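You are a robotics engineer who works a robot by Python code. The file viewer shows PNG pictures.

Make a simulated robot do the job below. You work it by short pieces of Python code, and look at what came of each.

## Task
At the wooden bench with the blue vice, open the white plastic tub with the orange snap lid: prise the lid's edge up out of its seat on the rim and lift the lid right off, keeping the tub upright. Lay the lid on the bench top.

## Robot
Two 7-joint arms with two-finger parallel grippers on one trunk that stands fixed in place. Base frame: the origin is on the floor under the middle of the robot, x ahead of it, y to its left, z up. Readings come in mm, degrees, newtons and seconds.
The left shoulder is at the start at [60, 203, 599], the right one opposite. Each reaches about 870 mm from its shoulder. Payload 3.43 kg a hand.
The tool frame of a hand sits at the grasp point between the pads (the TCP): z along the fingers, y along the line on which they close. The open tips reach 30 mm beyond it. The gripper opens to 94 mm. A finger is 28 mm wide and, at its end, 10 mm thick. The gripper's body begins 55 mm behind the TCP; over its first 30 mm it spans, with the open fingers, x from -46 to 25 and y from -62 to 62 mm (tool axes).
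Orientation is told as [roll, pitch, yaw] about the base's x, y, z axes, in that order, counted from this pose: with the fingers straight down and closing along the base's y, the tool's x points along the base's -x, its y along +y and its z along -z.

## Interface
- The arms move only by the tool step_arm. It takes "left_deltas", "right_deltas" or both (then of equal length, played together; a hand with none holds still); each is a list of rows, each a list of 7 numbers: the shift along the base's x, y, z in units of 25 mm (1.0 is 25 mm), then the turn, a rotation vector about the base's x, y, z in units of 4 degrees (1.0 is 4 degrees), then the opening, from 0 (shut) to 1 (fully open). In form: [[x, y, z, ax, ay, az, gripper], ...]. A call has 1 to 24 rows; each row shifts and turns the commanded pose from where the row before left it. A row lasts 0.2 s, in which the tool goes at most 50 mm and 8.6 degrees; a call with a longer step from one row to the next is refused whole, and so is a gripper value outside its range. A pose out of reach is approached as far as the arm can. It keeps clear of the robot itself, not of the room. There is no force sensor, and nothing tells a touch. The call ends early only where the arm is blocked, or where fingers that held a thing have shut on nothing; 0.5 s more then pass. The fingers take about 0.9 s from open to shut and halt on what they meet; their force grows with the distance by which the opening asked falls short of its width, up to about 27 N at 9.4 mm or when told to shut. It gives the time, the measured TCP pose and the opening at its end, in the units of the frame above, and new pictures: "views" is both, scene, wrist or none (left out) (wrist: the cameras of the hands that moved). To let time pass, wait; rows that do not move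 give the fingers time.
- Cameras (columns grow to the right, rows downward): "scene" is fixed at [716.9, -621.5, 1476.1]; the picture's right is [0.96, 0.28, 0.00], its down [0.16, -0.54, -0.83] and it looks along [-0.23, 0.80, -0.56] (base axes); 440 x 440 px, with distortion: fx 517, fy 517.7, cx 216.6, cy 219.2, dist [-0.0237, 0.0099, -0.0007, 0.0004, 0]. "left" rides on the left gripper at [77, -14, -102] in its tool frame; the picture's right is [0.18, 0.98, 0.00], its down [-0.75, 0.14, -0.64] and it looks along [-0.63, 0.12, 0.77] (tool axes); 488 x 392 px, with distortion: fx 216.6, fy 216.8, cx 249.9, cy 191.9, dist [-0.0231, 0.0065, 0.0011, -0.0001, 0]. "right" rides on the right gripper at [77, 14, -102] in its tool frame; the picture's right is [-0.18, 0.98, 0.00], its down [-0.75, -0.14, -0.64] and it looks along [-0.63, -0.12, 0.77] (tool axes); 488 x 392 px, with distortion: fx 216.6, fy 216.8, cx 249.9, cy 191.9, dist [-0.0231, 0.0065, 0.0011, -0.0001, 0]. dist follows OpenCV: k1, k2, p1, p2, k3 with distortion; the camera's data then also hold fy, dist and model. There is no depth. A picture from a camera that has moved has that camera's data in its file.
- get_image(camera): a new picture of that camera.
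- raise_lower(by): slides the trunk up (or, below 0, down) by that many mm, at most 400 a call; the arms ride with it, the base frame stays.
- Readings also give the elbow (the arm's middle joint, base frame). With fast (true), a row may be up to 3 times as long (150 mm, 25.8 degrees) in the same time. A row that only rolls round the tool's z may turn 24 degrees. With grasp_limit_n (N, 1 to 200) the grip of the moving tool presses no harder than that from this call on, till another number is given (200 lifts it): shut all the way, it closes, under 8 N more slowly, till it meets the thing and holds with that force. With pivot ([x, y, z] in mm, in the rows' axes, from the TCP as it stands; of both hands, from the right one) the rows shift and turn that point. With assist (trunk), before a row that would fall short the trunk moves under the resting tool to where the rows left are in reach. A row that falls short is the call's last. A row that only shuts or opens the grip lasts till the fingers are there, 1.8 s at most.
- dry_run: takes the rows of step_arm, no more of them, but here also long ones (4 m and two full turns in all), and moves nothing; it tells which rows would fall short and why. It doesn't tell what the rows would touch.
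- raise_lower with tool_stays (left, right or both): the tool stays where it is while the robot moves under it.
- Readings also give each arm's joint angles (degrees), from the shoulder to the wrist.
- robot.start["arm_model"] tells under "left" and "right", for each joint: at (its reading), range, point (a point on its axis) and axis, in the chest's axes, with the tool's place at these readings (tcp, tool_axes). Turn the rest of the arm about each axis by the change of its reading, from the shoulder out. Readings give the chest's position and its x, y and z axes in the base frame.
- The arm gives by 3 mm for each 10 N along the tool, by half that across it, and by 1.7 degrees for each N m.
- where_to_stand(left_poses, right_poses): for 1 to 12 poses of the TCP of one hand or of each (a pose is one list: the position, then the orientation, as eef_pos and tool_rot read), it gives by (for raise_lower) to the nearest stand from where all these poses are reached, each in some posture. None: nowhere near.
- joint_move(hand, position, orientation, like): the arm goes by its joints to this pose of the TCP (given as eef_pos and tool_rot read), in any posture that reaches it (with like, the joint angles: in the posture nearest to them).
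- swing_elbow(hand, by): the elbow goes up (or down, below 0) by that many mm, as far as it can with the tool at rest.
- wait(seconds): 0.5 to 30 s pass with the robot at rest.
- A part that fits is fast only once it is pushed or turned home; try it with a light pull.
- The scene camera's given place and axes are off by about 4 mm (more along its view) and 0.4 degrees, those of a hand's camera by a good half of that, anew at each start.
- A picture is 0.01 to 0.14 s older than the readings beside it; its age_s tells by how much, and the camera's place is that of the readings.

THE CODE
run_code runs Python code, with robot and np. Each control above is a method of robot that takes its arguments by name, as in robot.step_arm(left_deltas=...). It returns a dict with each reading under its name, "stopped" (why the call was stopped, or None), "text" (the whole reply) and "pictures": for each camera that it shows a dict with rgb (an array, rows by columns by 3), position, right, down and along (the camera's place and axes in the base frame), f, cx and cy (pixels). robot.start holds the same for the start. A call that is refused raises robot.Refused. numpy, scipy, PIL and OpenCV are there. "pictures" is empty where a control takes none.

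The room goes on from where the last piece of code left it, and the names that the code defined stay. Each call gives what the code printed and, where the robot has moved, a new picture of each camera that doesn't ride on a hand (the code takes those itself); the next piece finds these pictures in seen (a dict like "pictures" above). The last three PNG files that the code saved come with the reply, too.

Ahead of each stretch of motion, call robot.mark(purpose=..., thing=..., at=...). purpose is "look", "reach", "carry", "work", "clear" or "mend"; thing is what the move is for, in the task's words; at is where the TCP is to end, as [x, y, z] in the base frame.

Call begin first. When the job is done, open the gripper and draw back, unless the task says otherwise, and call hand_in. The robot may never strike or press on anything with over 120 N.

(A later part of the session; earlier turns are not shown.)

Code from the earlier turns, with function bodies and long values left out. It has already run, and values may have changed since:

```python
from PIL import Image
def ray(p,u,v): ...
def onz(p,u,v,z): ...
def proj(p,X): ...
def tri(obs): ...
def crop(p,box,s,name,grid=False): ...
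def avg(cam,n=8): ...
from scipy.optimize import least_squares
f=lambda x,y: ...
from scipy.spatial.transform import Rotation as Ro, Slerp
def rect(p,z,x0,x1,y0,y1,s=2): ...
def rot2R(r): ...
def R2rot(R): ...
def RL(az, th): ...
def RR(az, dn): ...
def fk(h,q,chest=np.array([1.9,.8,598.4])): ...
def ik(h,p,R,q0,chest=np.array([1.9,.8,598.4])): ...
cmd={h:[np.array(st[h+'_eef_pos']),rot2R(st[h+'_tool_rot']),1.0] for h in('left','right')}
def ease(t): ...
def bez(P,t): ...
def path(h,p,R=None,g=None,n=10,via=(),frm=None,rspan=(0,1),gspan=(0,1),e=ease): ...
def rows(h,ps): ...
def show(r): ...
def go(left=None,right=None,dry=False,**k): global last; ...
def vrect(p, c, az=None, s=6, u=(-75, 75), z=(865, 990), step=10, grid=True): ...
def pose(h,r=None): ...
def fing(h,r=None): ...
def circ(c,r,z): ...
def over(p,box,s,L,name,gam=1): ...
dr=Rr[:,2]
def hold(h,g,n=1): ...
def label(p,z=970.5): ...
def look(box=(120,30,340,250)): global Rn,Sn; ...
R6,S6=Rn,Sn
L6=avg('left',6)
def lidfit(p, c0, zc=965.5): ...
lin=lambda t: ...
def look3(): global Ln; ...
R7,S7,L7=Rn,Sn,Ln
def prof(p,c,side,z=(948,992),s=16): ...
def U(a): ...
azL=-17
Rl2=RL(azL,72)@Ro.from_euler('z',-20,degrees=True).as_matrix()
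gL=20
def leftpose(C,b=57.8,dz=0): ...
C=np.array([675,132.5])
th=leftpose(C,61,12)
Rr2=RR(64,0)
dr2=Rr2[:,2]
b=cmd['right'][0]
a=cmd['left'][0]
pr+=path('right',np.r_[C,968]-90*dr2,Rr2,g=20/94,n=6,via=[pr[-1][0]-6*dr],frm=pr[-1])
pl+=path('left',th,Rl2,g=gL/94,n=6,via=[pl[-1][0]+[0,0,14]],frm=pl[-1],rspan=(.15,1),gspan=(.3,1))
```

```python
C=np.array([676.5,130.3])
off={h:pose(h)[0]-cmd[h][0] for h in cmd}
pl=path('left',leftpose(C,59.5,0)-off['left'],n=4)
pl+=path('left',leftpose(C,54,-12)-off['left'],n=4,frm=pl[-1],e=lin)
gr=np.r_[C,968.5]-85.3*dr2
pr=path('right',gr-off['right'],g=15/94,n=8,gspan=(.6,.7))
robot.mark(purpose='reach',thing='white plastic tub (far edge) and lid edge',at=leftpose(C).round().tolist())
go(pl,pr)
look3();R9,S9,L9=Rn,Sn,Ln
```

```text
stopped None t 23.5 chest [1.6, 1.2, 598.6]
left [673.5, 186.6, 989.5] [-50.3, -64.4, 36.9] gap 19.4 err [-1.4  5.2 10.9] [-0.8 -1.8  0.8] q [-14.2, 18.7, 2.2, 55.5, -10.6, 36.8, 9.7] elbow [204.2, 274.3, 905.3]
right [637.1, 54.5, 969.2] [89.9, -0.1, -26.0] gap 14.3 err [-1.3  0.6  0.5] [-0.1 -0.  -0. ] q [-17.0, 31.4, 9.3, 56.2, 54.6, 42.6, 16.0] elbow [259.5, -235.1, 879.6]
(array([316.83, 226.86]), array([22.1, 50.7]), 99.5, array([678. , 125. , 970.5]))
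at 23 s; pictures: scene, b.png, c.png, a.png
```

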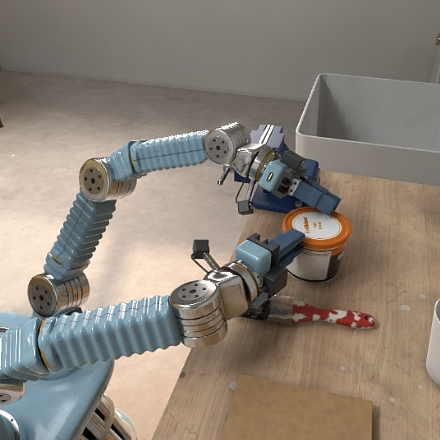

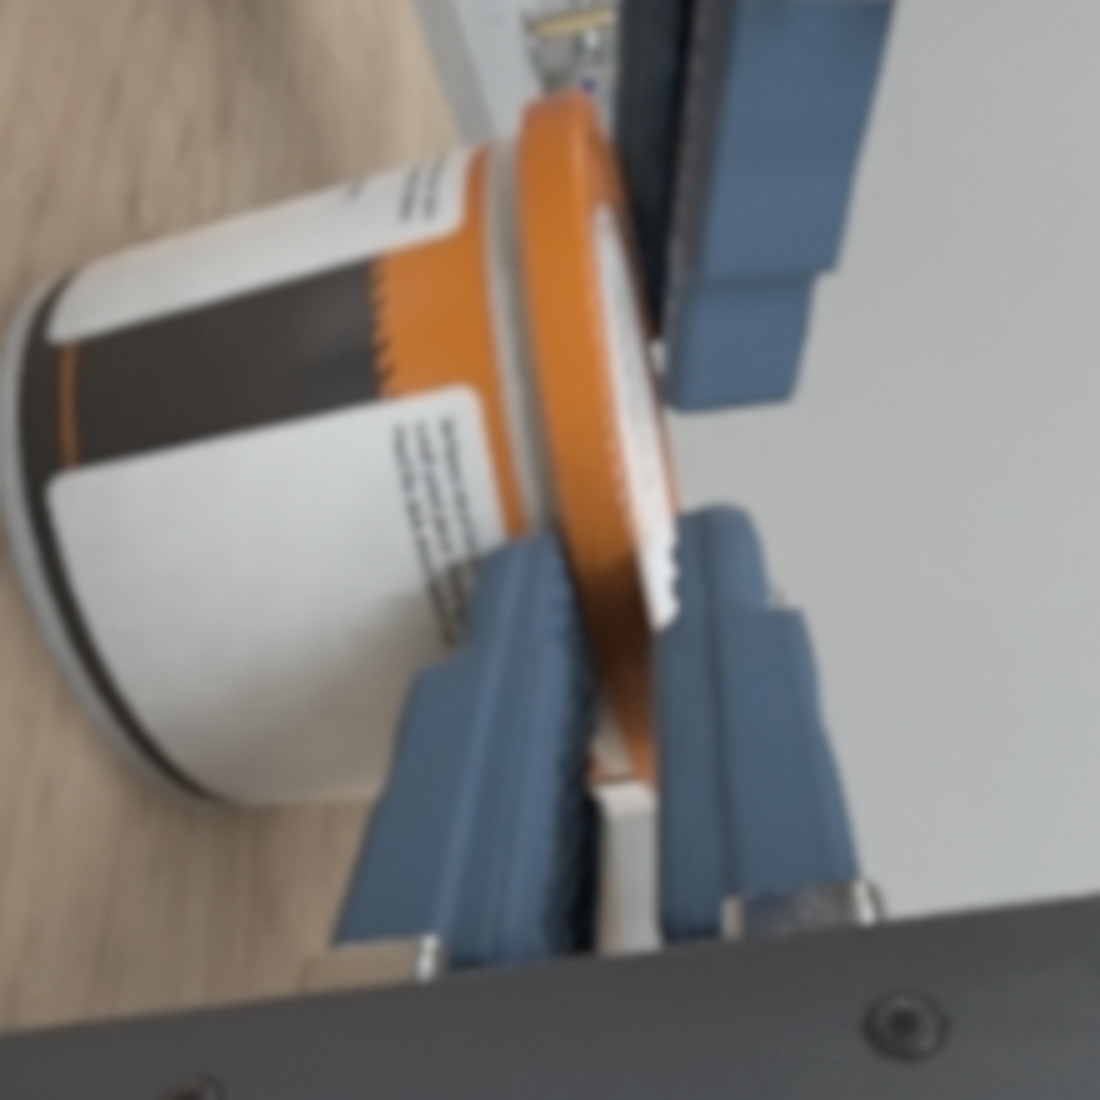

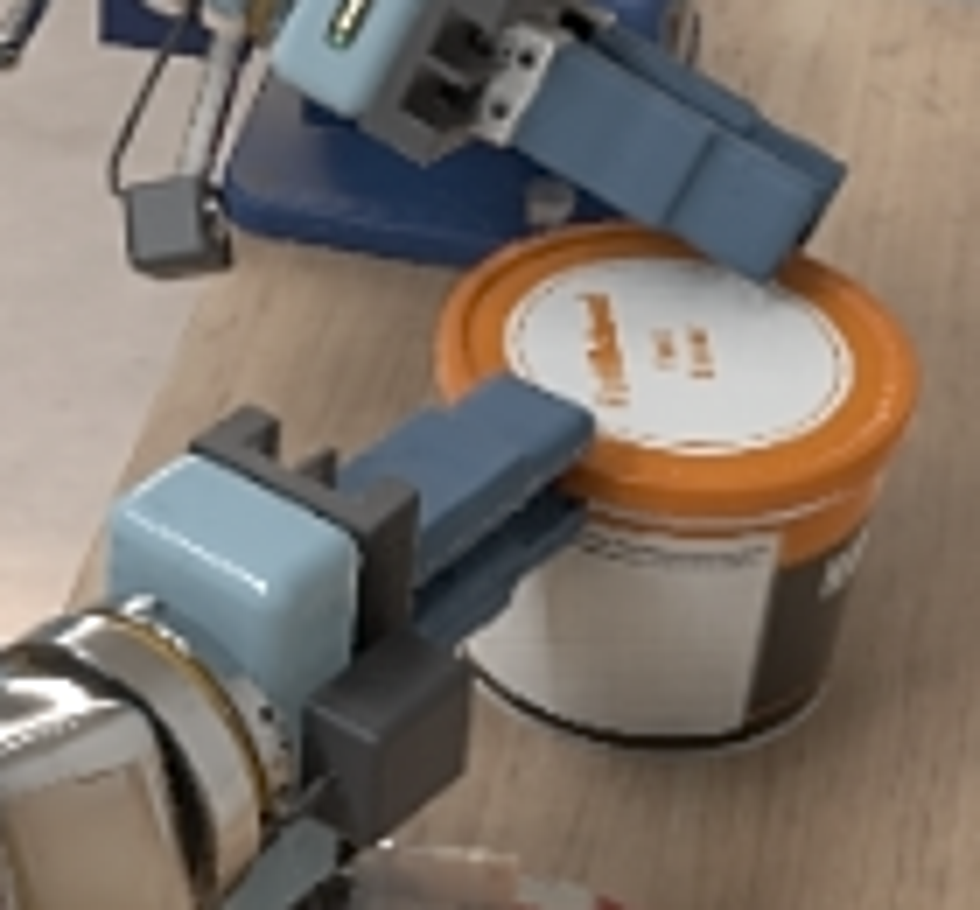

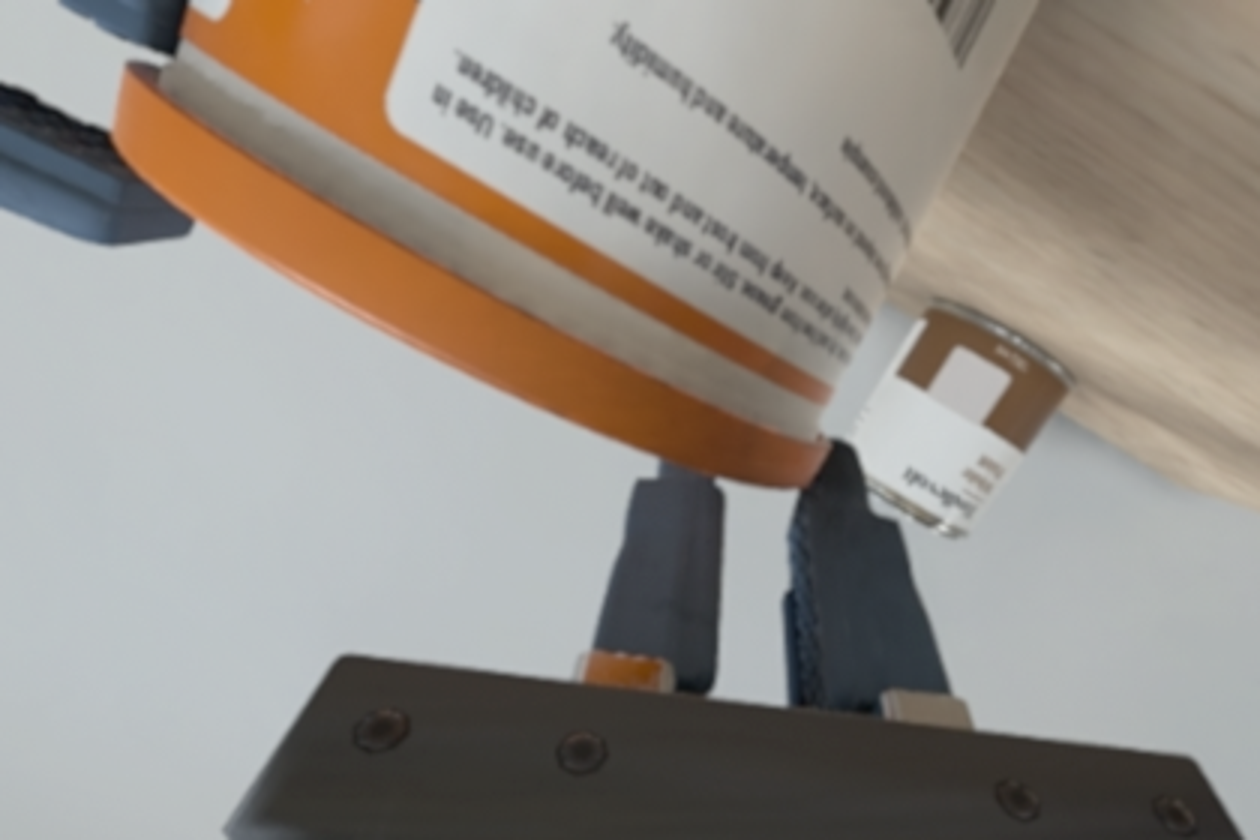

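```python
b=cmd['right'][0];a=cmd['left'][0]
pr=path('right',b+0.5*dr2+[0,0,10],n=5,e=lin)
pl=path('left',a+[0,0,-2.5],n=5,e=lin)
robot.mark(purpose='work',thing="orange snap lid's edge",at=pr[-1][0].round().tolist())
go(pl,pr)
look3();R10,S10,L10=Rn,Sn,Ln
```

```text
stopped None t 24.7 chest [1.6, 1.2, 598.5]
left [673.4, 186.3, 989.7] [-51.4, -64.6, 38.0] gap 20.1 err [-1.5  4.9 13.6] [-1.  -2.3  0.9] q [-14.1, 18.2, 2.2, 56.6, -10.5, 35.7, 9.8] elbow [196.9, 275.5, 907.1]
right [638.6, 54.5, 977.2] [89.3, -0.1, -25.9] gap 15.9 err [ 0.   0.1 -1.5] [-0.7  0.2  0.1] q [-18.2, 32.3, 8.0, 53.0, 52.4, 44.3, 19.2] elbow [261.1, -227.4, 877.2]
(array([318.92, 225.56]), array([19.5, 47.6]), 101.8, array([680.9, 129.9, 970.5]))
at 25 s; pictures: scene, b.png, c.png, a.png
```

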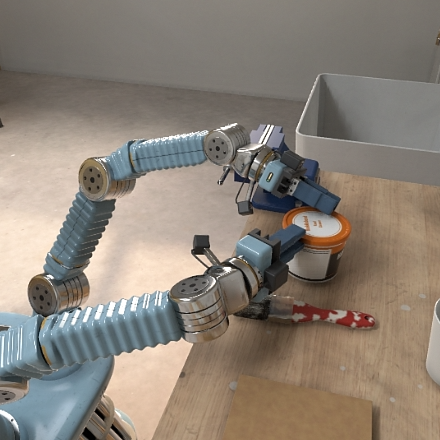

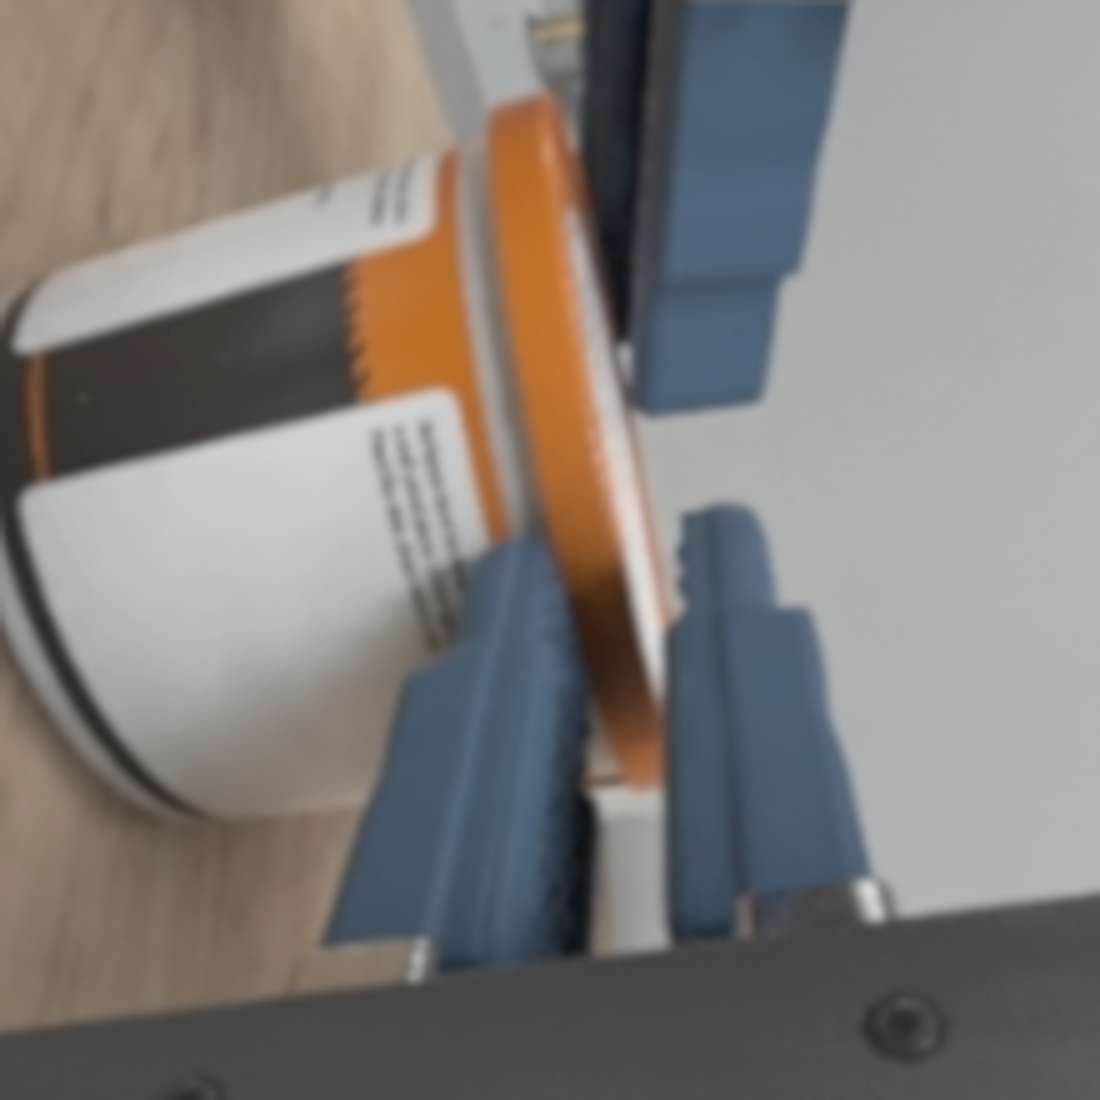

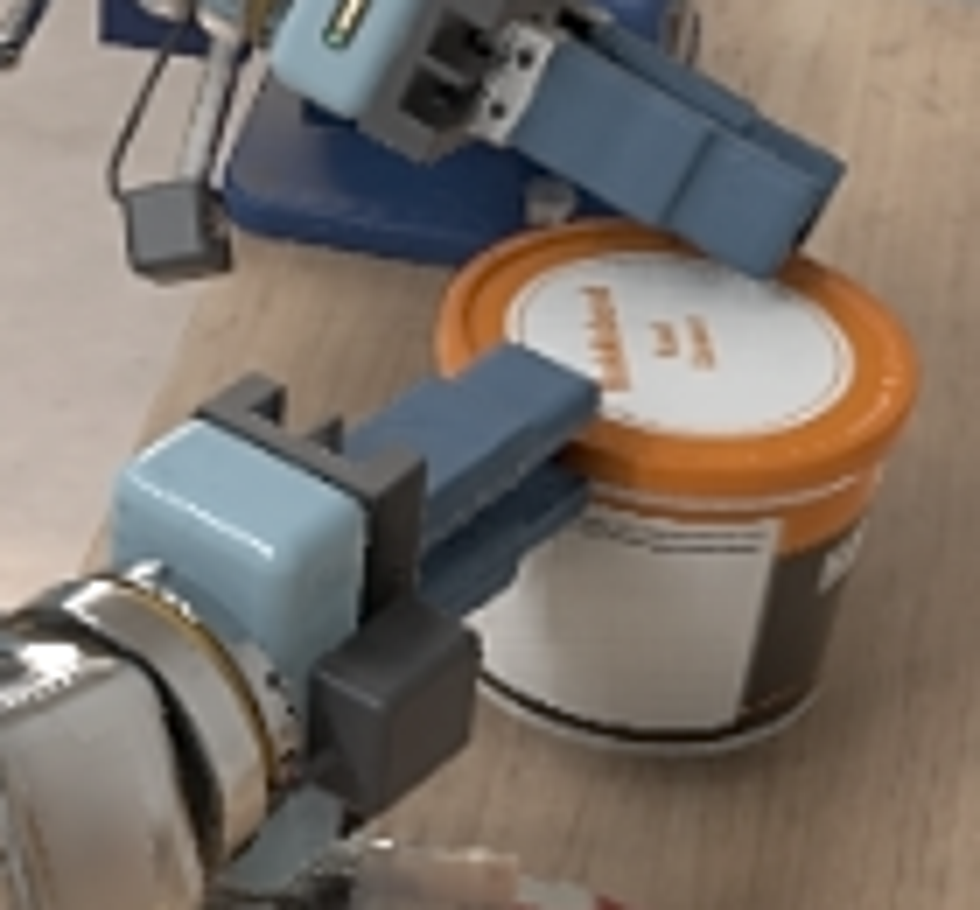

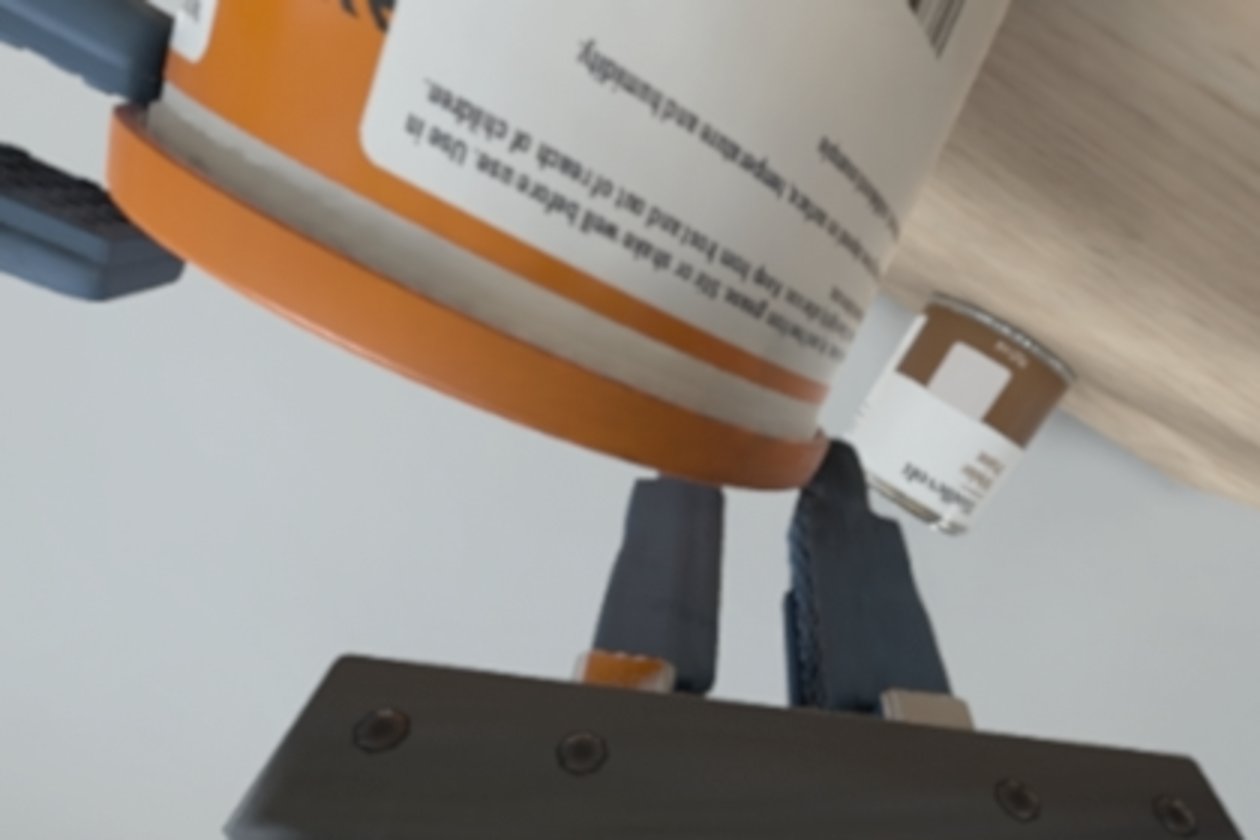

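```python
r10=last
from scipy.ndimage import map_coordinates, gaussian_filter1d
def tubX(x,r,h,a):  # x: top centre xyz, tilt rotvec xy (deg); h: height rel. to skirt bottom
    Rm=Ro.from_rotvec([x[3],x[4],0],degrees=True).as_matrix()
    a=np.radians(a);P_=np.stack(np.broadcast_arrays(r*np.cos(a),r*np.sin(a),h),-1);return P_@Rm.T+x[:3]
def bands(p,x,angs):
    out=[]
    hs=np.arange(-16,16,.05)
    for a in angs:
        uv=proj(p,tubX(np.array(x,float),54.,hs,a));im=p['rgb'].astype(float)
        if uv.min()<1: continue
        v=[map_coordinates(im[...,k],[uv[:,1],uv[:,0]],order=1) for k in range(3)]
        o=gaussian_filter1d(v[0]-v[2],6,order=1)
        def pk(lo,hi,s):
            m=np.where((hs>lo)&(hs<hi))[0];i=m[np.argmax(s*o[m])];w=np.clip(s*o[i-15:i+16],0,None)**2;j=(np.arange(i-15,i+16)*w).sum()/w.sum()
            return np.array([np.interp(j,np.arange(len(hs)),uv[:,k]) for k in(0,1)])
        out.append((a,pk(-9,-2,-1),pk(-3,4,1),pk(6,15,-1)))
    return out
def ringres(p,x,r,h,pts):
    Rm=Ro.from_rotvec([x[3],x[4],0],degrees=True).as_matrix();res=[]
    for q in pts:
        o,d=ray(p,*q);o=Rm.T@(o-x[:3]);d=Rm.T@d
        A=d[:2]@d[:2];B=o[:2]@d[:2];Cc=o[:2]@o[:2]-r*r;t=(-B-np.sqrt(max(B*B-A*Cc,0)))/A;res.append(o[2]+t*d[2]-h)
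    return np.array(res)
def seat(p,x0,angs):
    x0=np.array(x0,float);B=bands(p,x0,angs)
    s=least_squares(lambda y:ringres(p,np.r_[x0[:2],y,x0[3:]],53.6,-6,[b[1] for b in B]),[x0[2]])
    x=np.r_[x0[:2],s.x,x0[3:]]
    lab=ringres(p,x,53.6,0,[b[1] for b in B]);sk=ringres(p,x,57.8,0,[b[2] for b in B]);tp=ringres(p,x,57,0,[b[3] for b in B])
    print([b[0] for b in B]);print(' label',lab.round(1),'\n skirt-label',(sk-lab).round(2),'\n top-label',(tp-lab).round(2))
tl_=lambda t,a:[-t*np.sin(np.radians(a)),t*np.cos(np.radians(a))]
seat(L9,[676,131,965.5,0,0],range(110,211,10));seat(L10,[676,131,968,*tl_(2.7,66)],range(110,211,10))
seat(R9,[676,132,962,0,0],range(160,221,10));seat(R10,[676,132,964.5,*tl_(2.7,66)],range(160,221,10))
Image.fromarray(np.hstack([prof(L9,C,-1),prof(L10,C,-1),prof(L10,C,1)])).save('a.png')
```

```text
[110, 120, 130, 140, 150, 160, 170, 180, 190]
 label [-5.7 -5.8 -5.9 -6.  -6.1 -6.1 -6.1 -6.1 -6.1] 
 skirt-label [5.49 5.23 5.51 5.59 5.58 5.89 5.67 5.79 5.66] 
 top-label [14.19 14.32 14.71 14.6  14.69 14.79 14.84 14.82 14.76]
[110, 120, 130, 140, 150, 160, 170, 180, 190, 200]
 label [-5.8 -6.  -6.1 -6.2 -6.1 -6.1 -6.1 -6.  -5.9 -5.8] 
 skirt-label [5.47 5.4  5.92 5.89 5.69 5.83 5.85 5.71 5.77 5.85] 
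 top-label [14.56 14.66 14.99 14.79 14.85 14.89 15.05 15.05 14.99 14.95]
[160, 170, 180, 190, 200, 210, 220]
 label [-5.8 -5.9 -6.  -6.2 -6.1 -6.  -6.1] 
 skirt-label [6.02 6.18 6.04 6.18 5.97 5.86 6.  ] 
 top-label [17.11 18.45 19.4  15.23 15.17 14.94 14.99]
[160, 170, 180, 190, 200, 210, 220]
 label [-6.9 -6.3 -6.2 -5.9 -5.7 -5.6 -5.4] 
 skirt-label [6.91 6.44 6.36 6.3  6.16 6.12 5.94] 
 top-label [18.03 18.62 15.19 15.26 15.18 15.06 15.07]
at 25 s; pictures: a.png
```

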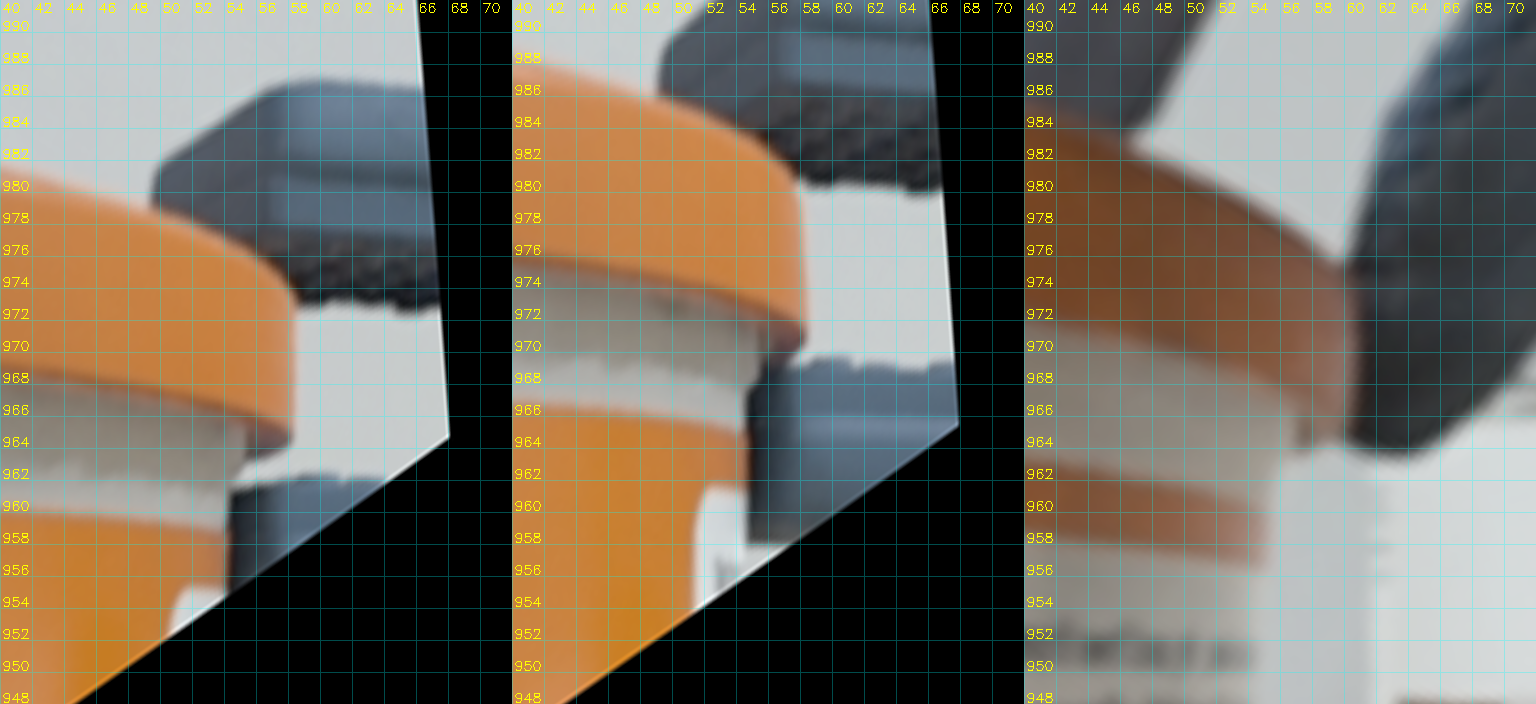

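```python
def boxpts(x,y,z,s=4):
    g=[np.linspace(a,b,max(2,int(abs(b-a)/s)+1)) for a,b in(x,y,z)];G=np.stack(np.meshgrid(*g,indexing='ij'),-1)
    m=np.ones(G.shape[:3],bool);m[1:-1,1:-1,1:-1]=False;return G[m]
def cyl(r,z0,z1):
    a,z=np.meshgrid(np.linspace(0,6.28,40),np.linspace(z0,z1,12));return np.stack([r*np.cos(a),r*np.sin(a),z],-1).reshape(-1,3)
def parts(h,p,R,g):
    g=g*47;s=-14 if h=='left' else 14
    D={'f+':np.r_[boxpts((-14,14),(g,g+10),(3,30),3),boxpts((-14,14),(g,g+15),(-55,3))],'f-':np.r_[boxpts((-14,14),(-g,-g-10),(3,30),3),boxpts((-14,14),(-g,-g-15),(-55,3))],
       'body':np.r_[boxpts((-25,25),(-max(53,g+15),max(53,g+15)),(-105,-55),6),boxpts((-46,-25),(-25,25),(-95,-55),6)],'cam':boxpts((62,105),(s-20,s+20),(-135,-88),6),'wrist':np.r_[cyl(45,-160,-105),cyl(62,-250,-160)]}
    return {k:p+v@R.T for k,v in D.items()}
from scipy.spatial import cKDTree
def dtub(X,C):
    r=np.linalg.norm(X[:,:2]-C,axis=1);z=X[:,2]
    def sd(a,b):return np.hypot(np.maximum(a,0),np.maximum(b,0))+np.minimum(np.maximum(a,b),0)
    return np.minimum(sd(r-57.8,abs(z-968)-4.6),sd(r-(48.2+(z-882)*.072),abs(z-925)-43)).min()
def dbox(X,lo,hi):return np.linalg.norm(np.maximum(np.maximum(np.array(lo)-X,X-hi),0),axis=1).min()
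def check(pl,pr,C):
    for a,b in zip(pl,pr):
        A=parts('left',*a);B=parts('right',*b);XA=np.concatenate(list(A.values()));XB=np.concatenate(list(B.values()))
        print(a[0].round(),'tub',{k:round(dtub(A[k],C)) for k in('f+','f-','body','cam')},'hands',round(cKDTree(XA).query(XB)[0].min()),'bench',round(dbox(XA,(530,-900,700),(1200,500,882))),'vice',round(dbox(XA,(450,288,880),(662,450,1014))),'brush',round(dbox(XA,(565,-35,880),(795,30,903))))
def forkR(zl,gam=20,psi=64):
    v=972.6-zl;h=np.sqrt(94**2-v*v);y=(h*U(psi)+[0,0,v])/94
    az=psi-np.degrees(np.arccos(v/h*np.tan(np.radians(gam))));z=np.cos(np.radians(gam))*U(az)-[0,0,np.sin(np.radians(gam))]
    return np.stack([np.cross(y,z),y,z],1),az
def forkp(C,R,zl,psi=64): return np.r_[C,zl]-(48.2+(zl-882)*.072)*U(psi)-R@[14,-47,30]
zl=911;Rf,azf=forkR(zl);C=np.array([674,126.5]);pf=forkp(C,Rf,zl);print(azf,pf,pf+Rf@[14,47,30],Ro.from_matrix(Rf@cmd['left'][1].T).magnitude()*57.3)
a=cmd['left'][0];b=cmd['right'][0]
hov=pf+[0,0,6]-5*U(64)-6*U(azf)
pl=path('left',a+[-1,5,15],n=4)
pl+=path('left',hov-52*U(azf)+[0,0,14],Rf,g=1,n=14,frm=pl[-1],via=[a+[-5,8,60],hov-70*U(azf)+[0,25,85]],rspan=(.12,1),gspan=(.15,.8))
pl+=path('left',hov,n=6,frm=pl[-1],via=[hov-40*U(azf)])
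pr=path('right',b-5.5*dr2+[0,0,-10.5],n=4);pr+=[pr[-1]]*20
check(pl,pr,C);go(pl,pr,dry=True)
```

```text
-7.592765488017406 [641.68610438 106.80379915 961.48936301] [683.0809015  145.11860722 972.6       ] 61.7626591062147
[675. 182. 979.] tub {'f+': 2, 'f-': -7, 'body': 19, 'cam': 56} hands 65 bench 29 vice 0 brush 123
[674. 184. 984.] tub {'f+': 2, 'f-': -5, 'body': 23, 'cam': 57} hands 67 bench 33 vice 0 brush 125
[674. 185. 988.] tub {'f+': 3, 'f-': -3, 'body': 27, 'cam': 57} hands 71 bench 37 vice 0 brush 127
[674. 186. 991.] tub {'f+': 4, 'f-': 0, 'body': 30, 'cam': 58} hands 73 bench 40 vice 0 brush 129
[673. 186. 997.] tub {'f+': 4, 'f-': 6, 'body': 35, 'cam': 59} hands 75 bench 46 vice 2 brush 131
[ 670.  186. 1004.] tub {'f+': 6, 'f-': 12, 'body': 41, 'cam': 63} hands 78 bench 53 vice 7 brush 133
[ 664.  184. 1011.] tub {'f+': 13, 'f-': 19, 'body': 48, 'cam': 69} hands 78 bench 59 vice 15 brush 137
[ 656.  180. 1018.] tub {'f+': 20, 'f-': 25, 'body': 56, 'cam': 78} hands 71 bench 66 vice 25 brush 144
[ 646.  175. 1024.] tub {'f+': 27, 'f-': 30, 'body': 64, 'cam': 88} hands 63 bench 72 vice 35 brush 148
[ 633.  168. 1028.] tub {'f+': 33, 'f-': 31, 'body': 72, 'cam': 100} hands 51 bench 78 vice 46 brush 141
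[ 620.  160. 1030.] tub {'f+': 38, 'f-': 29, 'body': 81, 'cam': 111} hands 39 bench 82 vice 56 brush 132
[ 607.  151. 1029.] tub {'f+': 42, 'f-': 23, 'body': 89, 'cam': 121} hands 32 bench 86 vice 65 brush 120
[ 596.  142. 1025.] tub {'f+': 43, 'f-': 20, 'body': 95, 'cam': 129} hands 32 bench 87 vice 73 brush 107
[ 588.  133. 1019.] tub {'f+': 43, 'f-': 24, 'body': 98, 'cam': 133} hands 29 bench 87 vice 76 brush 91
[ 582.  125. 1010.] tub {'f+': 40, 'f-': 32, 'body': 98, 'cam': 135} hands 31 bench 78 vice 78 brush 78
[ 580.  119. 1000.] tub {'f+': 33, 'f-': 36, 'body': 96, 'cam': 134} hands 32 bench 65 vice 80 brush 67
[580. 114. 990.] tub {'f+': 26, 'f-': 40, 'body': 92, 'cam': 132} hands 30 bench 53 vice 81 brush 57
[582. 110. 981.] tub {'f+': 20, 'f-': 40, 'body': 87, 'cam': 129} hands 28 bench 42 vice 82 brush 48
[585. 110. 978.] tub {'f+': 17, 'f-': 38, 'body': 83, 'cam': 125} hands 25 bench 39 vice 82 brush 46
[591. 109. 974.] tub {'f+': 13, 'f-': 33, 'body': 76, 'cam': 119} hands 19 bench 35 vice 82 brush 42
[601. 107. 971.] tub {'f+': 10, 'f-': 26, 'body': 66, 'cam': 110} hands 12 bench 32 vice 84 brush 39
[612. 106. 969.] tub {'f+': 7, 'f-': 18, 'body': 54, 'cam': 98} hands 8 bench 30 vice 85 brush 36
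[624. 104. 968.] tub {'f+': 6, 'f-': 11, 'body': 42, 'cam': 86} hands 5 bench 27 vice 87 brush 34
[634. 103. 967.] tub {'f+': 6, 'f-': 7, 'body': 34, 'cam': 77} hands 3 bench 23 vice 88 brush 33
every row is in reach
at 25 s; pictures: scene
```

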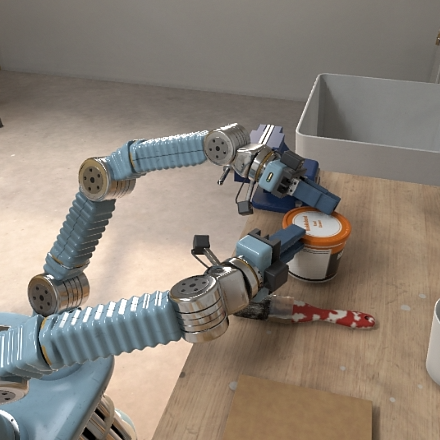

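```python
for psiR in(64,70):
  B=parts('right',np.r_[C,968.5]-86*U(psiR),RR(psiR,0),15/94)
  for zl,gam,psi in[(911,20,64),(905,20,64),(905,16,64),(911,15,64),(905,16,60),(911,15,60),(911,15,68),(905,16,68)]:
    Rf,azf=forkR(zl,gam,psi);pf=forkp(C,Rf,zl,psi);A=parts('left',pf,Rf,1)
    ds=sorted((round(cKDTree(A[i]).query(B[j])[0].min()),i,j) for i in A for j in B)[:3]
    print(psiR,zl,gam,psi,round(azf),ds,{k:round(dbox(v,(530,-900,700),(1200,500,882))) for k,v in A.items()})
```

```text
64 911 20 64 -8 [(9, 'f-', 'f-'), (34, 'f-', 'f+'), (35, 'body', 'f+')] {'f+': 91, 'f-': 22, 'body': 41, 'cam': 17, 'wrist': 73}
64 905 20 64 -4 [(13, 'f-', 'f-'), (30, 'body', 'f+'), (39, 'wrist', 'cam')] {'f+': 91, 'f-': 16, 'body': 35, 'cam': 18, 'wrist': 69}
64 905 16 64 -9 [(16, 'f-', 'f-'), (40, 'body', 'f+'), (44, 'f-', 'f+')] {'f+': 91, 'f-': 16, 'body': 29, 'cam': 7, 'wrist': 60}
64 911 15 64 -13 [(12, 'f-', 'f-'), (37, 'f-', 'f+'), (45, 'body', 'f+')] {'f+': 91, 'f-': 22, 'body': 33, 'cam': 3, 'wrist': 61}
64 905 16 60 -13 [(18, 'f-', 'f-'), (45, 'f-', 'f+'), (46, 'body', 'f+')] {'f+': 91, 'f-': 16, 'body': 29, 'cam': 7, 'wrist': 60}
64 911 15 60 -17 [(15, 'f-', 'f-'), (39, 'f-', 'f+'), (51, 'body', 'f+')] {'f+': 91, 'f-': 22, 'body': 33, 'cam': 3, 'wrist': 61}
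64 911 15 68 -9 [(10, 'f-', 'f-'), (36, 'f-', 'f+'), (39, 'body', 'f+')] {'f+': 91, 'f-': 22, 'body': 33, 'cam': 3, 'wrist': 61}
64 905 16 68 -5 [(14, 'f-', 'f-'), (33, 'body', 'f+'), (40, 'body', 'body')] {'f+': 91, 'f-': 16, 'body': 29, 'cam': 7, 'wrist': 60}
70 911 20 64 -8 [(13, 'f-', 'f-'), (36, 'f-', 'f+'), (44, 'body', 'f+')] {'f+': 91, 'f-': 22, 'body': 41, 'cam': 17, 'wrist': 73}
70 905 20 64 -4 [(17, 'f-', 'f-'), (40, 'body', 'f+'), (43, 'f-', 'f+')] {'f+': 91, 'f-': 16, 'body': 35, 'cam': 18, 'wrist': 69}
70 905 16 64 -9 [(20, 'f-', 'f-'), (46, 'f-', 'f+'), (48, 'f+', 'f+')] {'f+': 91, 'f-': 16, 'body': 29, 'cam': 7, 'wrist': 60}
70 911 15 64 -13 [(15, 'f-', 'f-'), (39, 'f-', 'f+'), (54, 'body', 'f+')] {'f+': 91, 'f-': 22, 'body': 33, 'cam': 3, 'wrist': 61}
70 905 16 60 -13 [(22, 'f-', 'f-'), (47, 'f-', 'f+'), (49, 'f+', 'f+')] {'f+': 91, 'f-': 16, 'body': 29, 'cam': 7, 'wrist': 60}
70 911 15 60 -17 [(17, 'f-', 'f-'), (41, 'f-', 'f+'), (58, 'f+', 'f+')] {'f+': 91, 'f-': 22, 'body': 33, 'cam': 3, 'wrist': 61}
70 911 15 68 -9 [(14, 'f-', 'f-'), (38, 'f-', 'f+'), (48, 'body', 'f+')] {'f+': 91, 'f-': 22, 'body': 33, 'cam': 3, 'wrist': 61}
70 905 16 68 -5 [(17, 'f-', 'f-'), (43, 'body', 'f+'), (45, 'f-', 'f+')] {'f+': 91, 'f-': 16, 'body': 29, 'cam': 7, 'wrist': 60}
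at 25 s; pictures: none, as the robot has not moved
```

```python
zl=906;psi=63;Rf,azf=forkR(zl,19,psi);pf=forkp(C,Rf,zl,psi)
hov=pf+[0,0,4]-4*U(psi)-4*U(azf)
pl=path('left',a+[-1,5,15],n=4)
pl+=path('left',hov-45*U(azf)+[0,0,10],Rf,g=1,n=14,frm=pl[-1],via=[a+[-5,8,45],hov-55*U(azf)+[0,25,70]],rspan=(.12,1),gspan=(.2,.85))
pl+=path('left',hov,n=6,frm=pl[-1],via=[hov-38*U(azf)])
check(pl[4:],pr[4:],C)
ok=all(min(dtub(v,C) for v in parts('left',*q).values())>2.5 for q in pl[4:]);print(ok)
if ok:
    robot.mark(purpose='mend',thing='white plastic tub (brace its foot and top)',at=hov.round().tolist())
    go(pl,pr);look3();R11,S11,L11=Rn,Sn,Ln
```

```text
[673. 186. 995.] tub {'f+': 4, 'f-': 4, 'body': 33, 'cam': 59} hands 75 bench 44 vice 1 brush 130
[670. 186. 999.] tub {'f+': 3, 'f-': 8, 'body': 38, 'cam': 62} hands 77 bench 49 vice 4 brush 131
[ 666.  183. 1004.] tub {'f+': 7, 'f-': 12, 'body': 42, 'cam': 67} hands 78 bench 53 vice 11 brush 135
[ 658.  179. 1009.] tub {'f+': 11, 'f-': 16, 'body': 47, 'cam': 74} hands 71 bench 56 vice 20 brush 140
[ 649.  173. 1012.] tub {'f+': 15, 'f-': 18, 'body': 53, 'cam': 82} hands 61 bench 60 vice 29 brush 141
[ 638.  166. 1015.] tub {'f+': 20, 'f-': 18, 'body': 59, 'cam': 91} hands 50 bench 64 vice 40 brush 133
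[ 626.  157. 1015.] tub {'f+': 24, 'f-': 14, 'body': 66, 'cam': 101} hands 36 bench 65 vice 50 brush 122
[ 615.  148. 1014.] tub {'f+': 27, 'f-': 7, 'body': 73, 'cam': 110} hands 23 bench 67 vice 60 brush 109
[ 605.  138. 1010.] tub {'f+': 28, 'f-': 2, 'body': 79, 'cam': 117} hands 17 bench 68 vice 70 brush 95
[ 597.  129. 1004.] tub {'f+': 29, 'f-': 13, 'body': 83, 'cam': 121} hands 19 bench 69 vice 76 brush 81
[592. 122. 996.] tub {'f+': 28, 'f-': 24, 'body': 84, 'cam': 123} hands 22 bench 63 vice 78 brush 67
[589. 115. 988.] tub {'f+': 24, 'f-': 32, 'body': 83, 'cam': 123} hands 22 bench 51 vice 80 brush 56
[589. 110. 979.] tub {'f+': 19, 'f-': 33, 'body': 80, 'cam': 122} hands 22 bench 40 vice 81 brush 46
[590. 106. 972.] tub {'f+': 14, 'f-': 34, 'body': 77, 'cam': 120} hands 22 bench 31 vice 82 brush 38
[592. 106. 970.] tub {'f+': 12, 'f-': 32, 'body': 74, 'cam': 118} hands 21 bench 29 vice 82 brush 36
[596. 106. 967.] tub {'f+': 9, 'f-': 29, 'body': 69, 'cam': 113} hands 19 bench 26 vice 83 brush 34
[604. 105. 964.] tub {'f+': 7, 'f-': 23, 'body': 61, 'cam': 105} hands 17 bench 23 vice 84 brush 32
[615. 103. 963.] tub {'f+': 5, 'f-': 16, 'body': 50, 'cam': 95} hands 15 bench 22 vice 85 brush 30
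[626. 102. 962.] tub {'f+': 4, 'f-': 9, 'body': 40, 'cam': 84} hands 12 bench 21 vice 86 brush 28
[634. 101. 962.] tub {'f+': 4, 'f-': 5, 'body': 31, 'cam': 76} hands 10 bench 19 vice 87 brush 27
False
at 25 s; pictures: none, as the robot has not moved
```

```python
pl=path('left',a+[-1,5,16],n=4)
pl+=path('left',hov-48*U(azf)+[0,0,11],Rf,g=1,n=14,frm=pl[-1],via=[a+[-5,8,54],hov-68*U(azf)+[0,27,80]],rspan=(.12,1),gspan=(.2,.9))
pl+=path('left',hov,n=6,frm=pl[-1],via=[hov-38*U(azf)])
ds=[round(min(dtub(v,C) for v in parts('left',*q).values())) for q in pl[4:]];print(ds)
if min(ds)>=3:
    robot.mark(purpose='mend',thing='white plastic tub (brace its foot and top)',at=hov.round().tolist())
    go(pl,pr);look3();R11,S11,L11=Rn,Sn,Ln
```

```text
[4, 5, 11, 16, 22, 25, 21, 14, 10, 17, 26, 27, 21, 15, 13, 9, 7, 5, 4, 4]
stopped None t 29.9 chest [2.3, 0.9, 598.4]
left [633.6, 101.8, 961.8] [65.4, -38.9, -80.9] gap 93.6 err [-0.6  0.8 -0. ] [-0.1 -0.1 -0.1] q [-29.7, 15.2, 0.7, 71.2, -50.8, 38.1, -14.6] elbow [167.7, 256.2, 923.8]
right [637.8, 49.9, 969.1] [89.8, -0.1, -25.9] gap 14.6 err [1.6 0.5 0.9] [-0.2 -0.   0.1] q [-16.4, 30.8, 9.6, 57.1, 54.8, 42.8, 15.6] elbow [257.7, -235.1, 880.5]
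(array([317.27, 227.97]), array([23.8, 45.9]), 91.6, array([679.1, 121.8, 970.5]))
at 30 s; pictures: scene, b.png, c.png, a.png
```

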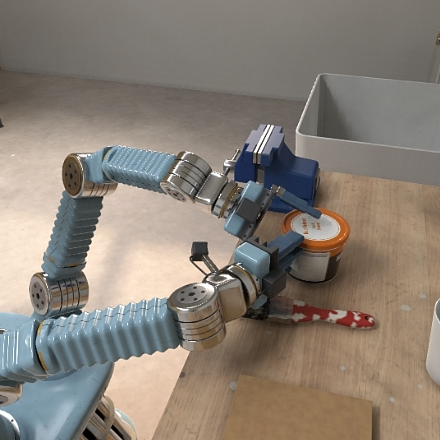

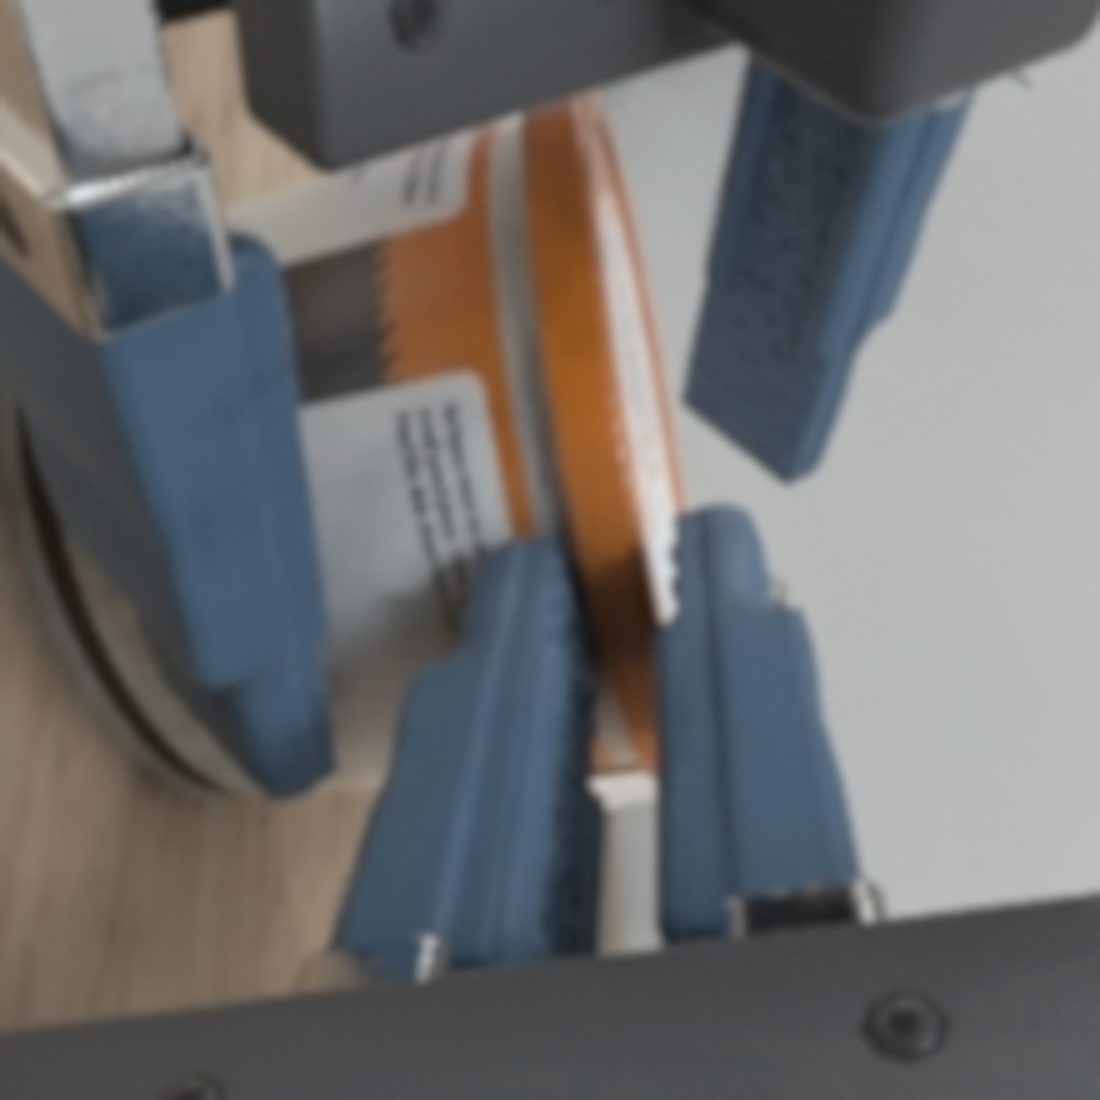

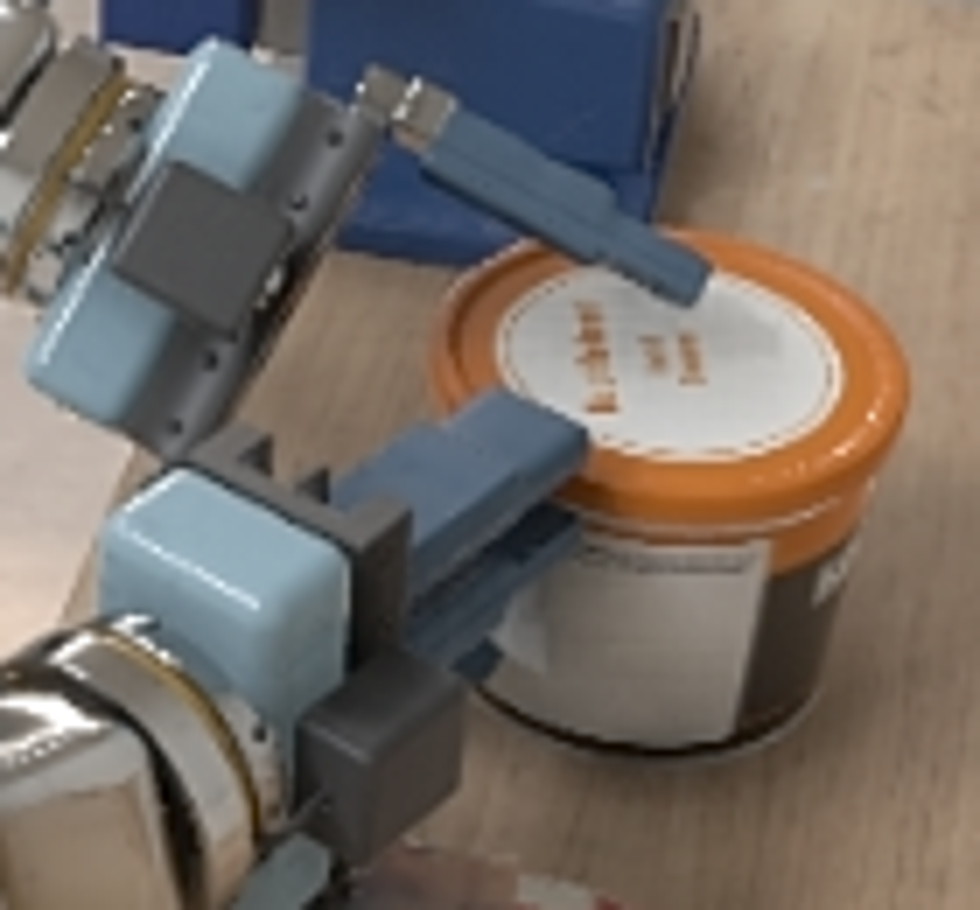

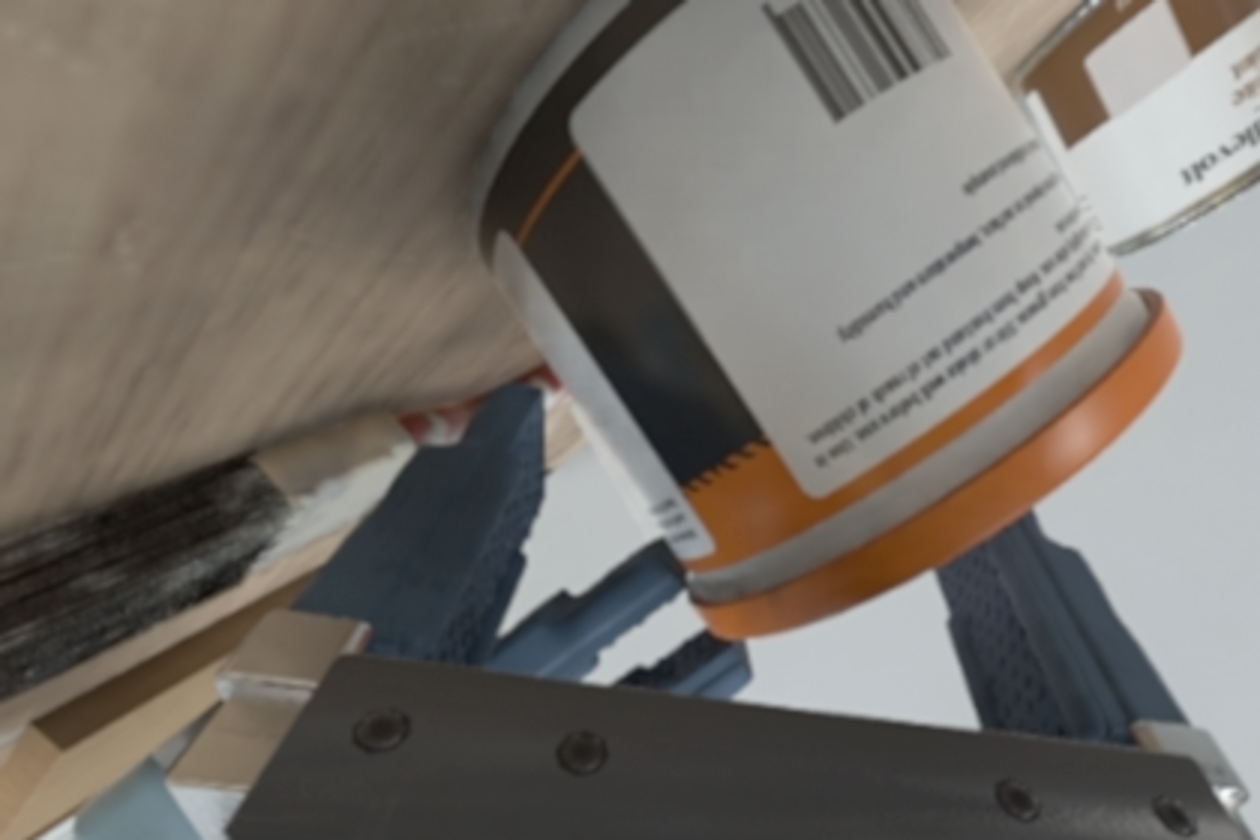

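```python
C=np.array([673.6,125.8]);pf=forkp(C,Rf,zl,psi)+[0,0,-1]
off={h:pose(h)[0]-cmd[h][0] for h in cmd}
def ff(P,ft,f,V):
    Fu=ft*U(psi)+[0,0,P];Fl=-f*U(psi)+[0,0,V];Fn=Fu+Fl;z=Rf[:,2]
    M=np.cross(Rf@[14,47,30],Fu)+np.cross(Rf@[14,-47,30],Fl)
    d=.15*Fn+.15*z*(z@Fn);w=1.7*M/1000;print(d.round(1),w.round(1))
    return pf-d-off['left'],Ro.from_rotvec(-w,degrees=True).as_matrix()@Rf
def wrench(h):
    p,R,g=pose(h);e=p-cmd[h][0]-off[h];z=R[:,2];F=e/.15-z*(z@e)*(1/.15-1/.3)
    return F.round(),(Ro.from_matrix(R@cmd[h][1].T).as_rotvec(degrees=True)/1.7).round(2)
pl=path('left',pf+[0,0,.5]-off['left'],n=3)
pl+=path('left',*ff(45,10,10,0),n=3,frm=pl[-1],e=lin)
pl+=path('left',*ff(62,30,23,10),n=6,frm=pl[-1],e=lin)
b=cmd['right'][0]
pr=path('right',b+[0,0,1]+.5*dr2,n=6);pr+=path('right',b+[0,0,14]+1*dr2,n=6,frm=pr[-1],e=lin)
robot.mark(purpose='work',thing="orange snap lid's edge",at=pr[-1][0].round().tolist())
go(pl,pr);print(wrench('left'),wrench('right'))
look3();R12,S12,L12=Rn,Sn,Ln
```

```text
[-2.1  0.2  7.5] [ 1.8 -2.7  0. ]
[-2.5  1.3 11.8] [ 1.  -3.3  0.2]
stopped None t 32.8 chest [2.1, 1.0, 598.4]
left [641.1, 105.3, 960.0] [64.1, -39.8, -80.1] gap 94.0 err [-1.6  3.9 15. ] [-0.1 -2.5  0.1] q [-28.4, 16.2, 1.3, 69.5, -48.3, 38.5, -16.2] elbow [176.2, 248.7, 918.3]
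right [637.2, 50.5, 977.5] [88.7, -0.1, -26.0] gap 19.4 err [ 0.6  0.2 -4.7] [-1.2  0.5 -0. ] q [-18.1, 31.6, 7.8, 53.5, 51.8, 44.6, 19.9] elbow [261.5, -227.7, 882.1]
(array([13., 18., 93.]), array([-0.08, -1.49,  0.07])) (array([ -6.,  -0., -37.]), array([-0.71,  0.28, -0.  ]))
(array([323.97, 228.5 ]), array([20.9, 33.9]), 72.6, array([690.3, 123.4, 970.5]))
at 33 s; pictures: scene, b.png, c.png, a.png
```

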